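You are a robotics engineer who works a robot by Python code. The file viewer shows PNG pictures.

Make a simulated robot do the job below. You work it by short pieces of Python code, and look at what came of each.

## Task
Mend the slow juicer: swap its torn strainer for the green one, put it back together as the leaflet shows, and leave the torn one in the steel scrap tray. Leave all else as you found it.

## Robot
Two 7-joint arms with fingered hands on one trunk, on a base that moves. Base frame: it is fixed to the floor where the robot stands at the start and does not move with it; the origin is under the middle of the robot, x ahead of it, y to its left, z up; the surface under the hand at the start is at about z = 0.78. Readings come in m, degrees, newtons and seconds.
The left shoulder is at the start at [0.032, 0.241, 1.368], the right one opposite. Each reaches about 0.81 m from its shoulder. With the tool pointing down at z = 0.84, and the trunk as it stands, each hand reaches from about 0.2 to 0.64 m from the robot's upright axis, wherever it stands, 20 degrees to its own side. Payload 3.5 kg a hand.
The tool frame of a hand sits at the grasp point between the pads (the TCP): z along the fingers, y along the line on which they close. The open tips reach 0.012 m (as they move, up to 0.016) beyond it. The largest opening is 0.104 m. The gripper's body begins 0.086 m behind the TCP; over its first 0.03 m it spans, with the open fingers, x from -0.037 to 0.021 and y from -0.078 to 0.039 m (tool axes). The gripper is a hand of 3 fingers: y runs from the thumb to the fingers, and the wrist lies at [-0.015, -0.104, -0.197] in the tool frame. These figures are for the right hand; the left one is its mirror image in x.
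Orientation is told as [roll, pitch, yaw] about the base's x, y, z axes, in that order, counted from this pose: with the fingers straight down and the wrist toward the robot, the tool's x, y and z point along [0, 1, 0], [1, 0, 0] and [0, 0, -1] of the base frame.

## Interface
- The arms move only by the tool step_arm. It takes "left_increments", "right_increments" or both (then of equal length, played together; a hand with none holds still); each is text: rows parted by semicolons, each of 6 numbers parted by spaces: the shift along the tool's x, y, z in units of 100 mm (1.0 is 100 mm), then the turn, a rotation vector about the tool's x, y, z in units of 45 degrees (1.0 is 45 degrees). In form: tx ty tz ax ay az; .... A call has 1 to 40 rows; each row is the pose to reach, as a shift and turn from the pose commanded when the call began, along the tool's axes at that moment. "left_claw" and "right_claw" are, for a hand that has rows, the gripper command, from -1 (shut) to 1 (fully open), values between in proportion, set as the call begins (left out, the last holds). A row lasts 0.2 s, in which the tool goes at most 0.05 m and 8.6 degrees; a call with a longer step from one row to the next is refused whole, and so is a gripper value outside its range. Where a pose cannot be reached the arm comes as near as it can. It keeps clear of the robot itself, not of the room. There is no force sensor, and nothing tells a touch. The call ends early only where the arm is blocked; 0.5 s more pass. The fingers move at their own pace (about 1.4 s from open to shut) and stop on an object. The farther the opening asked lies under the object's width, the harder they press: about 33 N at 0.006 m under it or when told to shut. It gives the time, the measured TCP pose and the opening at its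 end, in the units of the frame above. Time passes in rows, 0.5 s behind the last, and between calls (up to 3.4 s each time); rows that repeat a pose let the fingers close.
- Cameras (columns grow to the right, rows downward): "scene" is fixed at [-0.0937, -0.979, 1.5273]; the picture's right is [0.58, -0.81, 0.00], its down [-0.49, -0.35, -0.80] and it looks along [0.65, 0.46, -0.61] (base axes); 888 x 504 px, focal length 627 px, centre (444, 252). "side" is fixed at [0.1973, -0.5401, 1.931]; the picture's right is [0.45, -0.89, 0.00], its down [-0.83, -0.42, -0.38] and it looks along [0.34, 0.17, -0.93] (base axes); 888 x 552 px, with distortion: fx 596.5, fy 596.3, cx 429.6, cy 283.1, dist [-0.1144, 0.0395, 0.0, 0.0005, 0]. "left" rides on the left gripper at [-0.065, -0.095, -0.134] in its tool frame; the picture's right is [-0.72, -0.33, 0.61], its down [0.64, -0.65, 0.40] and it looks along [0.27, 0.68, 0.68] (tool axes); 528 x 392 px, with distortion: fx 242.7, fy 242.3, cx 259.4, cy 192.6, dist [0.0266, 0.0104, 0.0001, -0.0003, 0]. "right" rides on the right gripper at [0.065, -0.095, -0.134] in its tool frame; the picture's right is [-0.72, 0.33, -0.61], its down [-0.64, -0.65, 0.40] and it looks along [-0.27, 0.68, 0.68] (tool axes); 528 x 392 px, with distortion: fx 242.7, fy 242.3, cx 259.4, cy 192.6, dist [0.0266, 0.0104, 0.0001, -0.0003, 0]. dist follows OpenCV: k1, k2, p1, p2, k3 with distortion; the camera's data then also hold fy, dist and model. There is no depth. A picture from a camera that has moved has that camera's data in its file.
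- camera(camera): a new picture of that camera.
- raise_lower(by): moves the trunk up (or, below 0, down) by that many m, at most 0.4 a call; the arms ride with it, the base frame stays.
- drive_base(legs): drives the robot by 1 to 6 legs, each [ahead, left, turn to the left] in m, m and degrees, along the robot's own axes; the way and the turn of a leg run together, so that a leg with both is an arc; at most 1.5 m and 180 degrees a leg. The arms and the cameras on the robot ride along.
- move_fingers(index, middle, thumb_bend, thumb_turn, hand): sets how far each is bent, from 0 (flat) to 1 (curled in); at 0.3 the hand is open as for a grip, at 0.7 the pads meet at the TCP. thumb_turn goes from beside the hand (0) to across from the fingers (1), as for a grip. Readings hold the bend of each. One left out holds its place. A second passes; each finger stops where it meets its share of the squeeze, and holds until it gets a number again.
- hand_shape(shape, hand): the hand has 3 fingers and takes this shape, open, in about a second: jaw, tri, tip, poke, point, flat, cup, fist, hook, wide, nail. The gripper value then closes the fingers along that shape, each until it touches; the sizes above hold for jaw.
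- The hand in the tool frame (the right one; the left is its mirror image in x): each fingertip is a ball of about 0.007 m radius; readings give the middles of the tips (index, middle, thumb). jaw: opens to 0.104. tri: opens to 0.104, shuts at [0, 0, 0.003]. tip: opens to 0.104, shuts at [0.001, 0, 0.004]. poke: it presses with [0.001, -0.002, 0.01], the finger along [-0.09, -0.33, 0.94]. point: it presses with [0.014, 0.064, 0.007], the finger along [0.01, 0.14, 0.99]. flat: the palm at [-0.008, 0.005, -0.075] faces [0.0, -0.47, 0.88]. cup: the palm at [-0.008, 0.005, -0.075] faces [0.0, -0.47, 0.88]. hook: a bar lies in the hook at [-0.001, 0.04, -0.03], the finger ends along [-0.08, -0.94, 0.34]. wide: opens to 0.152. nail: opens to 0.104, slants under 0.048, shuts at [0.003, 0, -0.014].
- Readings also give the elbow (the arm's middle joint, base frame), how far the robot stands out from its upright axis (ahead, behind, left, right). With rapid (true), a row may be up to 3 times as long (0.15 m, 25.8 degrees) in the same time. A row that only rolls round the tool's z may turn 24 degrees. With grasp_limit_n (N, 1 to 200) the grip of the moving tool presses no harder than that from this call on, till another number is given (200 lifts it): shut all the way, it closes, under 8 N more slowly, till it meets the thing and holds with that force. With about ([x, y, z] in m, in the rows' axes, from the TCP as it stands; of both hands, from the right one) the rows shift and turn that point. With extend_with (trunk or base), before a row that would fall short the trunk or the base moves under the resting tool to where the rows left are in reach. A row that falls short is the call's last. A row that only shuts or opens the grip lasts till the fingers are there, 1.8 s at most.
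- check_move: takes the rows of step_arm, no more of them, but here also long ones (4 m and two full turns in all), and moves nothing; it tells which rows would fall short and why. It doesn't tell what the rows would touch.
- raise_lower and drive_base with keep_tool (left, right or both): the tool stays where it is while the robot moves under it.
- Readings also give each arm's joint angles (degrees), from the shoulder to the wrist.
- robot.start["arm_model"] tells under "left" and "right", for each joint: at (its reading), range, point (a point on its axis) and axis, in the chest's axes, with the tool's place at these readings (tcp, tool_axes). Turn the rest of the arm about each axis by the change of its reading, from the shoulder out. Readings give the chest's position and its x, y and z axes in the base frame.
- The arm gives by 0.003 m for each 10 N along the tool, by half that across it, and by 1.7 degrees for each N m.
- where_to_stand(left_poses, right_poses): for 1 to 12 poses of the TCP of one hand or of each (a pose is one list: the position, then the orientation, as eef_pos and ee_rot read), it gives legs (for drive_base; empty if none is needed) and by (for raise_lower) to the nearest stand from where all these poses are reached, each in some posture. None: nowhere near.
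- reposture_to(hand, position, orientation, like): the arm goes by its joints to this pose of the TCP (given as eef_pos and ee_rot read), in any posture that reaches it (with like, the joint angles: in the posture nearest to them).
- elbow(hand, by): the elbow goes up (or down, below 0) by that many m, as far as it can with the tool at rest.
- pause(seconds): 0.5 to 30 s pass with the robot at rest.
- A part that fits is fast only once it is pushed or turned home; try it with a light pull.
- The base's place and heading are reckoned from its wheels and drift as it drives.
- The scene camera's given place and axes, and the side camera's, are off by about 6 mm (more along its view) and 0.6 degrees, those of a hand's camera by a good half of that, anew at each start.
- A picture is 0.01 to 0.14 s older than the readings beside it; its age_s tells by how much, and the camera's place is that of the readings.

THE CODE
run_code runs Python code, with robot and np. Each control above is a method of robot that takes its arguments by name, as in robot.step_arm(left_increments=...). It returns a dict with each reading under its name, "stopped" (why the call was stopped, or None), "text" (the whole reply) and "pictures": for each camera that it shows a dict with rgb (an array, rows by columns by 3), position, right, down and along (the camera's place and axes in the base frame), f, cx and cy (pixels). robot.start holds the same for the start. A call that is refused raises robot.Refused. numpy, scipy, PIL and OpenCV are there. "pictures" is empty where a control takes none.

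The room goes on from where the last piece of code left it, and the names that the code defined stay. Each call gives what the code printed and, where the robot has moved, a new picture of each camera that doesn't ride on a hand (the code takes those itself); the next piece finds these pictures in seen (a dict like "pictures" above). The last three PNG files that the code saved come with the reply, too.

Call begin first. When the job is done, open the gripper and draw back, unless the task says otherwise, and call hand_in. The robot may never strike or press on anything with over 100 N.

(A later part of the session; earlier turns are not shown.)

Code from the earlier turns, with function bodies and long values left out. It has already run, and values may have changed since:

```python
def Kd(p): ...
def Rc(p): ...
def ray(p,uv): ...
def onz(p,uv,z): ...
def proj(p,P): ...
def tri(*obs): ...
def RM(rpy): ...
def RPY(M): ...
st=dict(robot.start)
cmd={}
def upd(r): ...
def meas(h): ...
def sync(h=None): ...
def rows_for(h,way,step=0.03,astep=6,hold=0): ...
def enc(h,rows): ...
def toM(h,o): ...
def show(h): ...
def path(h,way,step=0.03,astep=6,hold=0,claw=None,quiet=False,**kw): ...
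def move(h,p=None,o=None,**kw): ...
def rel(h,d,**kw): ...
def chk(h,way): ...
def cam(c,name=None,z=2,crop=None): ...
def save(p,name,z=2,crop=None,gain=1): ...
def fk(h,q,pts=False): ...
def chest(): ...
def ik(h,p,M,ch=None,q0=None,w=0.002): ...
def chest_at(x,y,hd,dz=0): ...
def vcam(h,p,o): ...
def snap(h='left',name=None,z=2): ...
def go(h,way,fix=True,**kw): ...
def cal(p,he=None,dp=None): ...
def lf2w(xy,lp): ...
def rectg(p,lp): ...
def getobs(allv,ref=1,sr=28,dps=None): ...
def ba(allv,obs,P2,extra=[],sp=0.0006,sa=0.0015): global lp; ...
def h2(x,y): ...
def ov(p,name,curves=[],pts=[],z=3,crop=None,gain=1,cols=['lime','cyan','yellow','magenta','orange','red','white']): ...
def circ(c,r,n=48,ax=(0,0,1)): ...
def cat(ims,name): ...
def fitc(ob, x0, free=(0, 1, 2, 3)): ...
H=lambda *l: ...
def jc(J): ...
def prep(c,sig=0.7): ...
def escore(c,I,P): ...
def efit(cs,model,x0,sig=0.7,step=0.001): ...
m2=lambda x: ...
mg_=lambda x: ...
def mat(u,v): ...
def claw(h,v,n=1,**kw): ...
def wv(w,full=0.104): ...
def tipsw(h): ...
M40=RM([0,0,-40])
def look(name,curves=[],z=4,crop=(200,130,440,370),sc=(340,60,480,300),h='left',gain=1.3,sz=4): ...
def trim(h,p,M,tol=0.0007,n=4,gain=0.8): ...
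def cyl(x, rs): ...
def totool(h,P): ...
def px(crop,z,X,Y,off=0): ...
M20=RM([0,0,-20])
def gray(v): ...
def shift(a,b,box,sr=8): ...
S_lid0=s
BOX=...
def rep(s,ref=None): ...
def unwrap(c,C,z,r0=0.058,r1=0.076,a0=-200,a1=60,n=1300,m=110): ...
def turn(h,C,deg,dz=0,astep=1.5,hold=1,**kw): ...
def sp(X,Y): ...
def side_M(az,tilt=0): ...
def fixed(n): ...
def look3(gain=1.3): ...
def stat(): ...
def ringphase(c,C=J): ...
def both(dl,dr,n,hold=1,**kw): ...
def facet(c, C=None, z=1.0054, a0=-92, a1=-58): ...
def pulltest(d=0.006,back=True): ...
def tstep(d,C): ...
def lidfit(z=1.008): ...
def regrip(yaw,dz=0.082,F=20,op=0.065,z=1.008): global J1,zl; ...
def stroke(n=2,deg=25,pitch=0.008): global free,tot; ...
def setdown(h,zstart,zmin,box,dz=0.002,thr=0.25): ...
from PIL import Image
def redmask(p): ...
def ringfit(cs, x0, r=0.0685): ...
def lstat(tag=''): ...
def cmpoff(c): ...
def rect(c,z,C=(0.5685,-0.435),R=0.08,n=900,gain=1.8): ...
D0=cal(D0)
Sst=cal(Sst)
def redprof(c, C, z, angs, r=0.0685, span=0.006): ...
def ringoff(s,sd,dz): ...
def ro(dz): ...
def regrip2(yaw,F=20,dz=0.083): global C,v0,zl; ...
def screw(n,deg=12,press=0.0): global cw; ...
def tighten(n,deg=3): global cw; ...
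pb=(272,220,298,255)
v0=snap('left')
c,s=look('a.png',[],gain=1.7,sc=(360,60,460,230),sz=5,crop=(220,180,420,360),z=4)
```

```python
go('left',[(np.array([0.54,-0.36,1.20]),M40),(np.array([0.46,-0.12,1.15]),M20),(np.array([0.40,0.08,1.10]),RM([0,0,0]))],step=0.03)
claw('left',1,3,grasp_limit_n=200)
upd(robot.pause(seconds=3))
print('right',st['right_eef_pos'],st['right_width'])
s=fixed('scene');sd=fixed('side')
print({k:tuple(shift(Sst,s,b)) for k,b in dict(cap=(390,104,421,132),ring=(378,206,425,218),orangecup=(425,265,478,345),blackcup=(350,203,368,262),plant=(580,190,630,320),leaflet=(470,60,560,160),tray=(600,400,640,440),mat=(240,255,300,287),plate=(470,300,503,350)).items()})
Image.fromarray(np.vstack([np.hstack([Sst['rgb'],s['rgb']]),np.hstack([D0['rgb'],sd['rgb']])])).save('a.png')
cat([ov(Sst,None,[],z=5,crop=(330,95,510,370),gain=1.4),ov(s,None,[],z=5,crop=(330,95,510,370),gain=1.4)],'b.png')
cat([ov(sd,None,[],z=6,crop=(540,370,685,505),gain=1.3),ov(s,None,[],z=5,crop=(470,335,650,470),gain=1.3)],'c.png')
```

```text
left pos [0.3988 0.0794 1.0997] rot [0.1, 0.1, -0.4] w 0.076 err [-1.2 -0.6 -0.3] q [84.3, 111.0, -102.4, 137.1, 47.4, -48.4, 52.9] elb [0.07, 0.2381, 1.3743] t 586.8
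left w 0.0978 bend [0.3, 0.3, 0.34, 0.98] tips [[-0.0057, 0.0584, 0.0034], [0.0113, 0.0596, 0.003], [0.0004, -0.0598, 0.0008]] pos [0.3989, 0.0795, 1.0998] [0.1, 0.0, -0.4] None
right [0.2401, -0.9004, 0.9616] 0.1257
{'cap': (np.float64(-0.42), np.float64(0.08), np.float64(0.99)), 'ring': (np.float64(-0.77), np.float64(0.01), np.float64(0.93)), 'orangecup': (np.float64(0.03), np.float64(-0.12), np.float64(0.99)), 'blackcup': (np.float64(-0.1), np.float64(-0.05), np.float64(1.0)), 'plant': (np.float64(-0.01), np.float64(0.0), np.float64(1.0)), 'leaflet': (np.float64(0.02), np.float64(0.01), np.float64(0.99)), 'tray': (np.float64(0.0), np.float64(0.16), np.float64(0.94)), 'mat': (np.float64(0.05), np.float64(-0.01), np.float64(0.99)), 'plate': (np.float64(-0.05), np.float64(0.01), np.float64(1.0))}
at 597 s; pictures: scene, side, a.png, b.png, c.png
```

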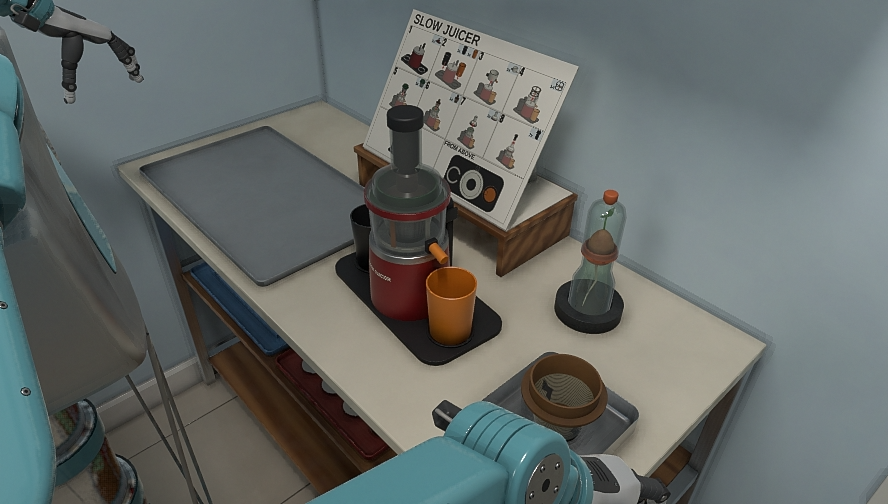

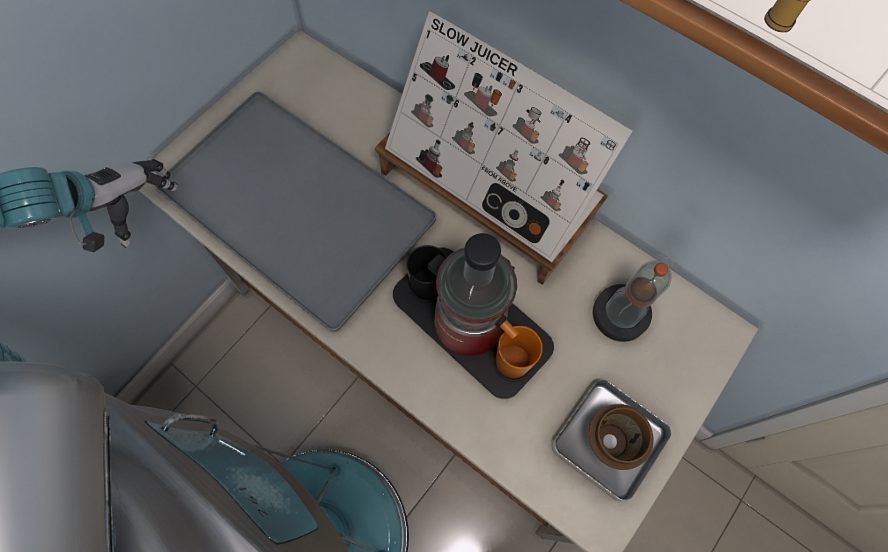

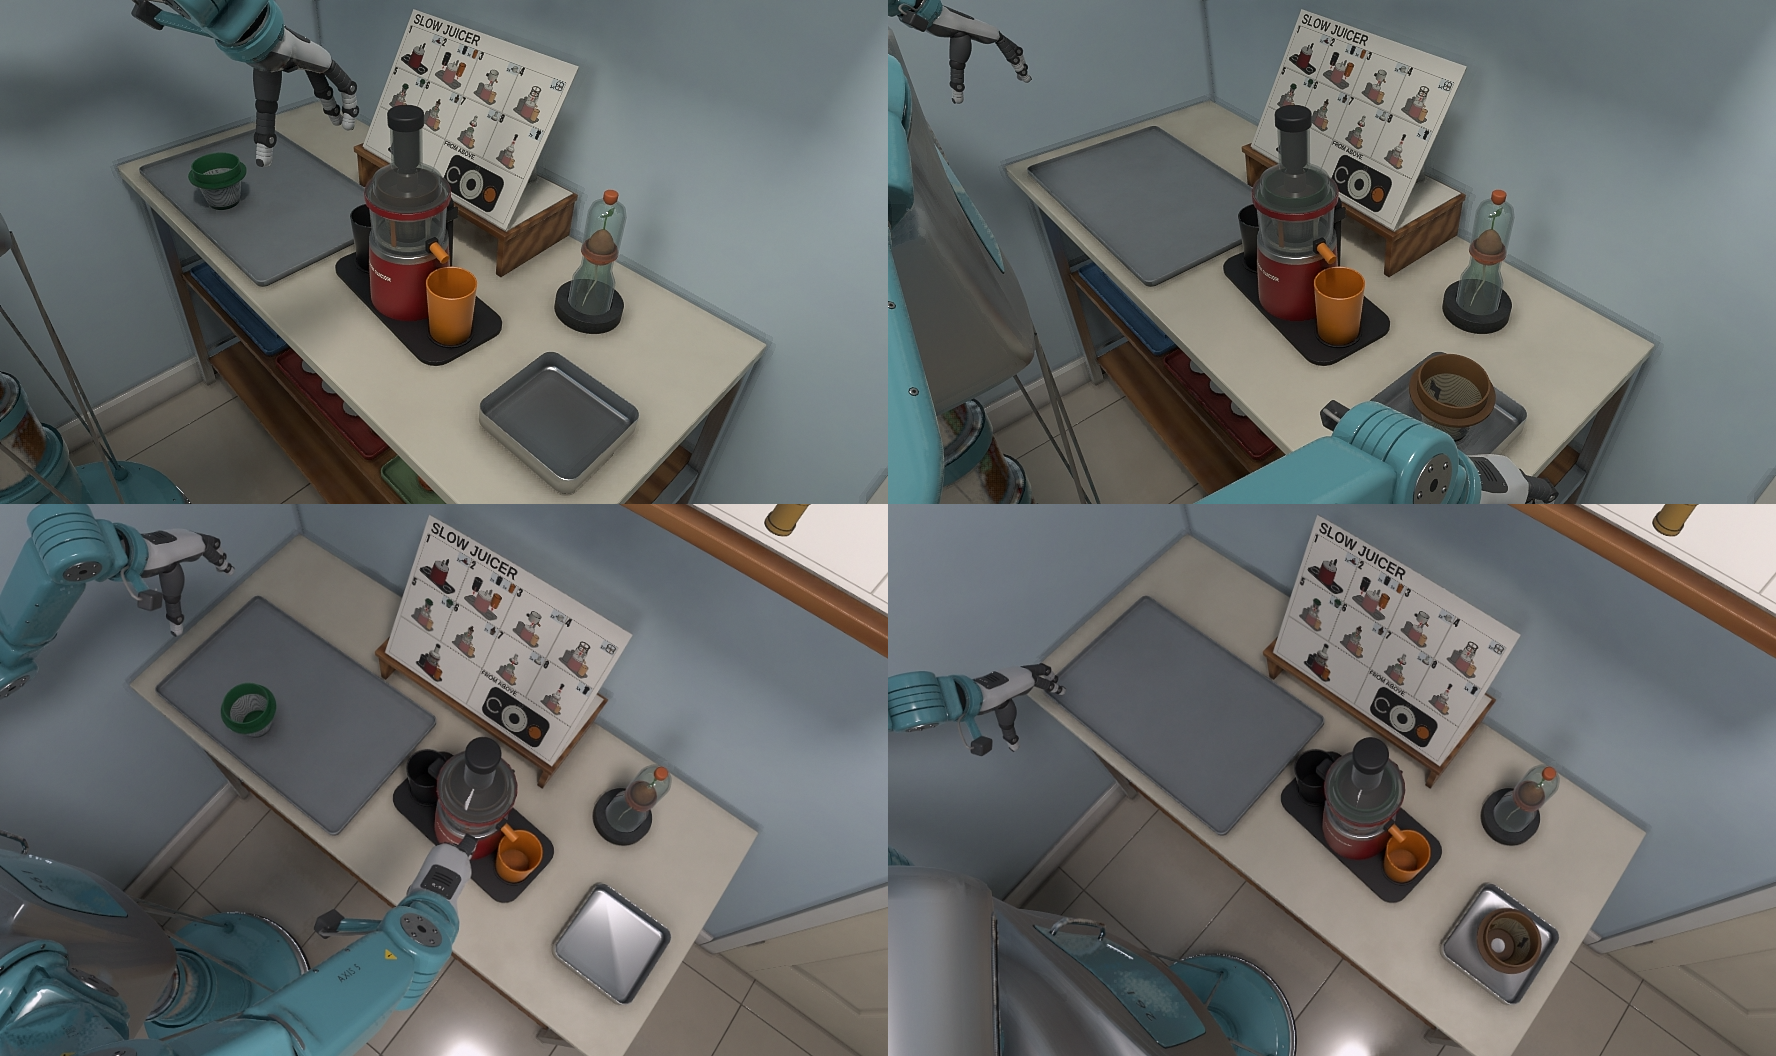

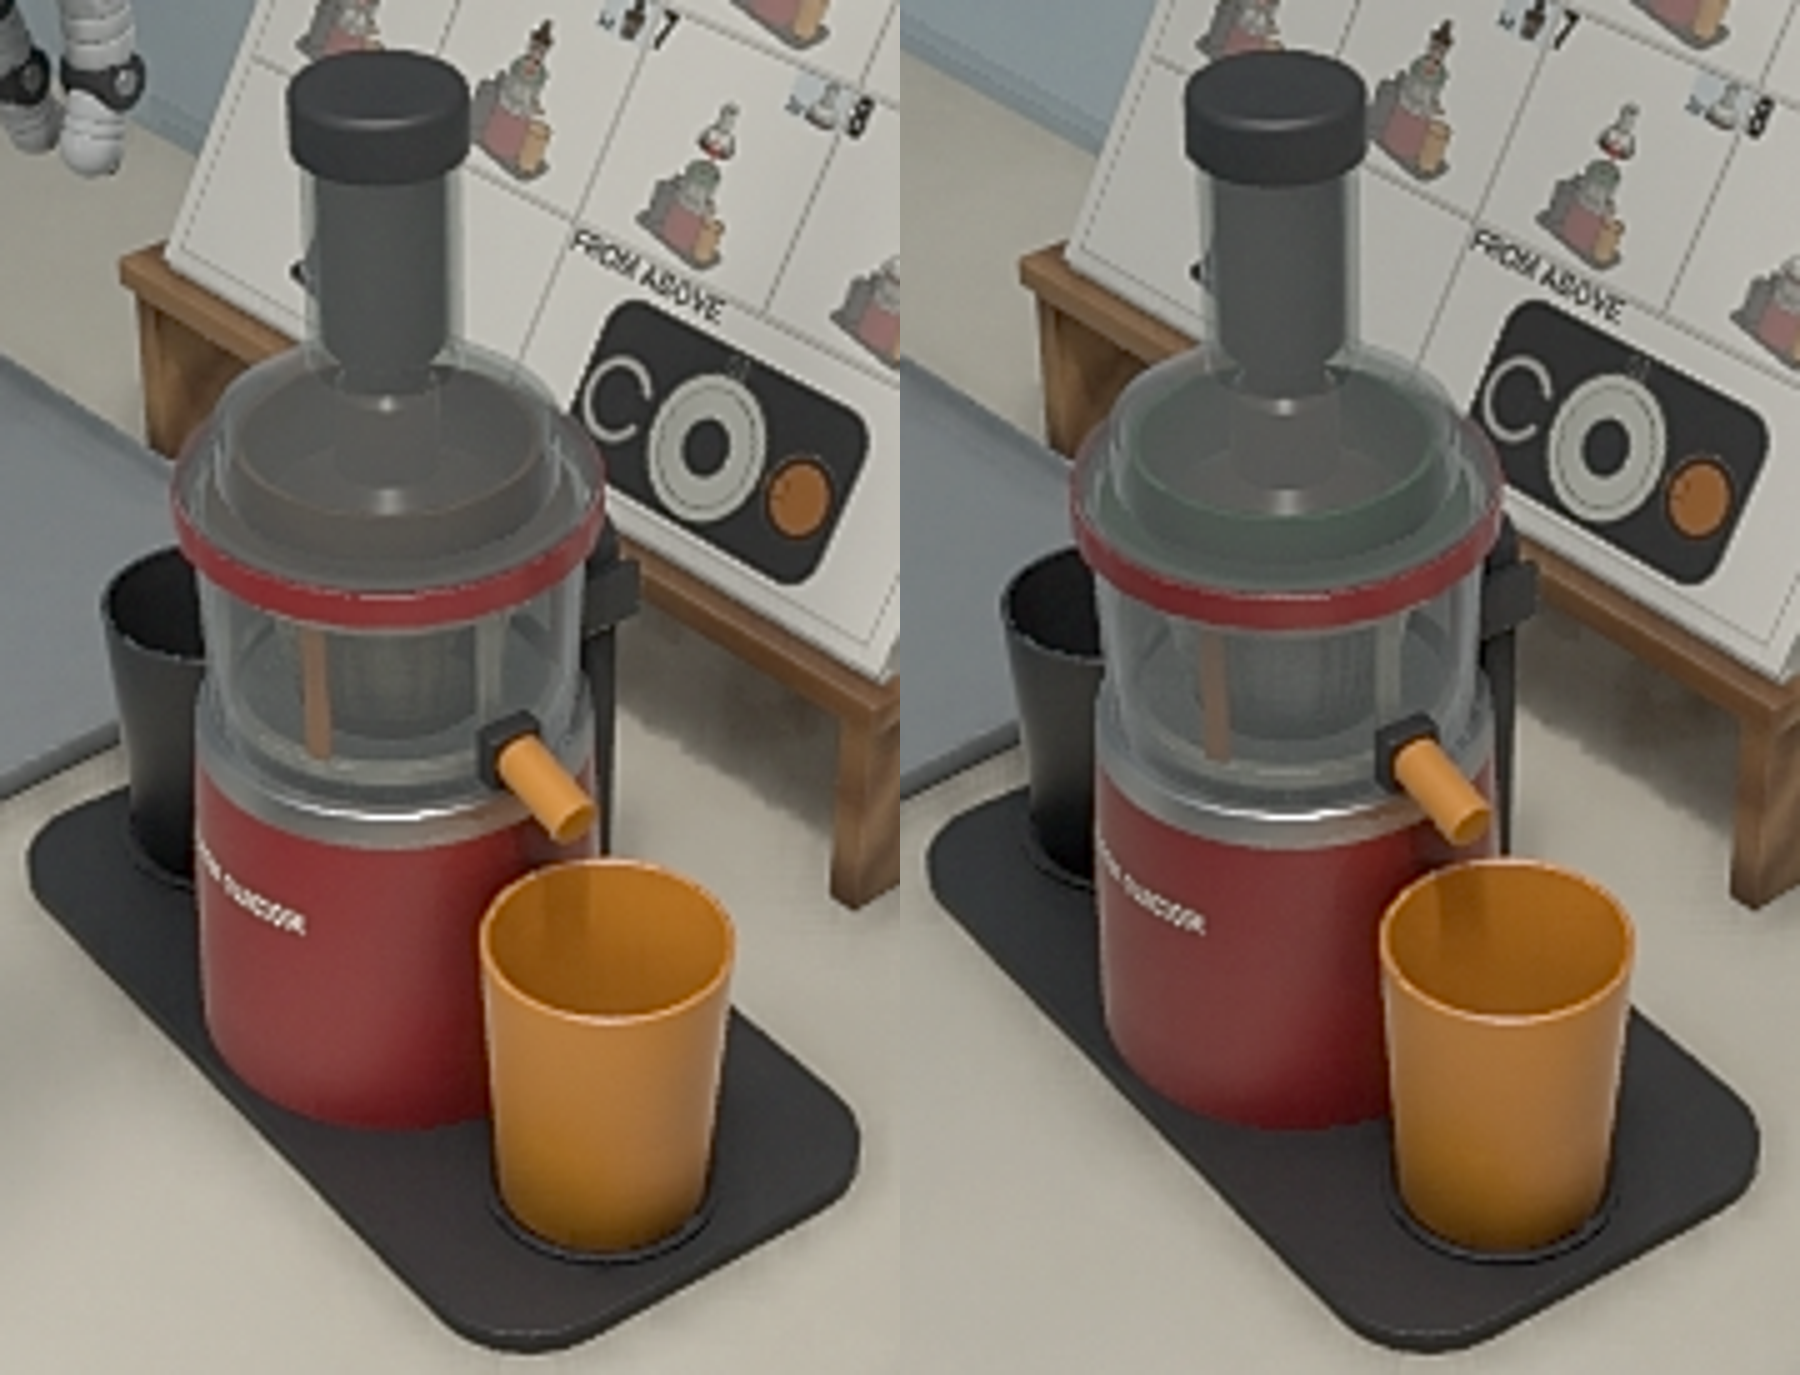

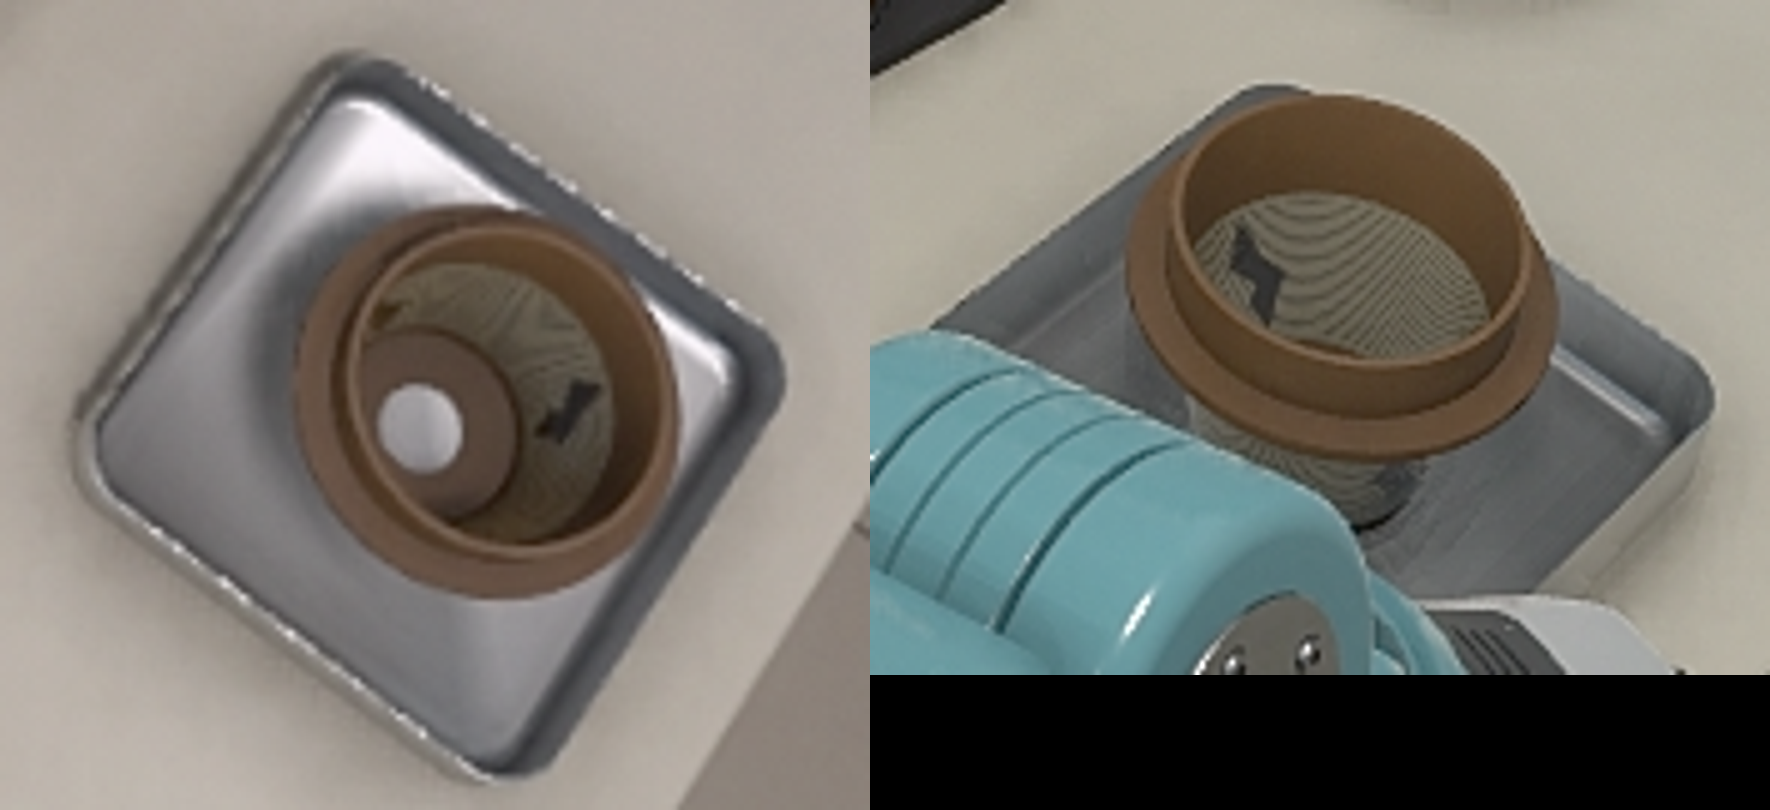

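Request:
hand_in()

```text
Handed in.
```

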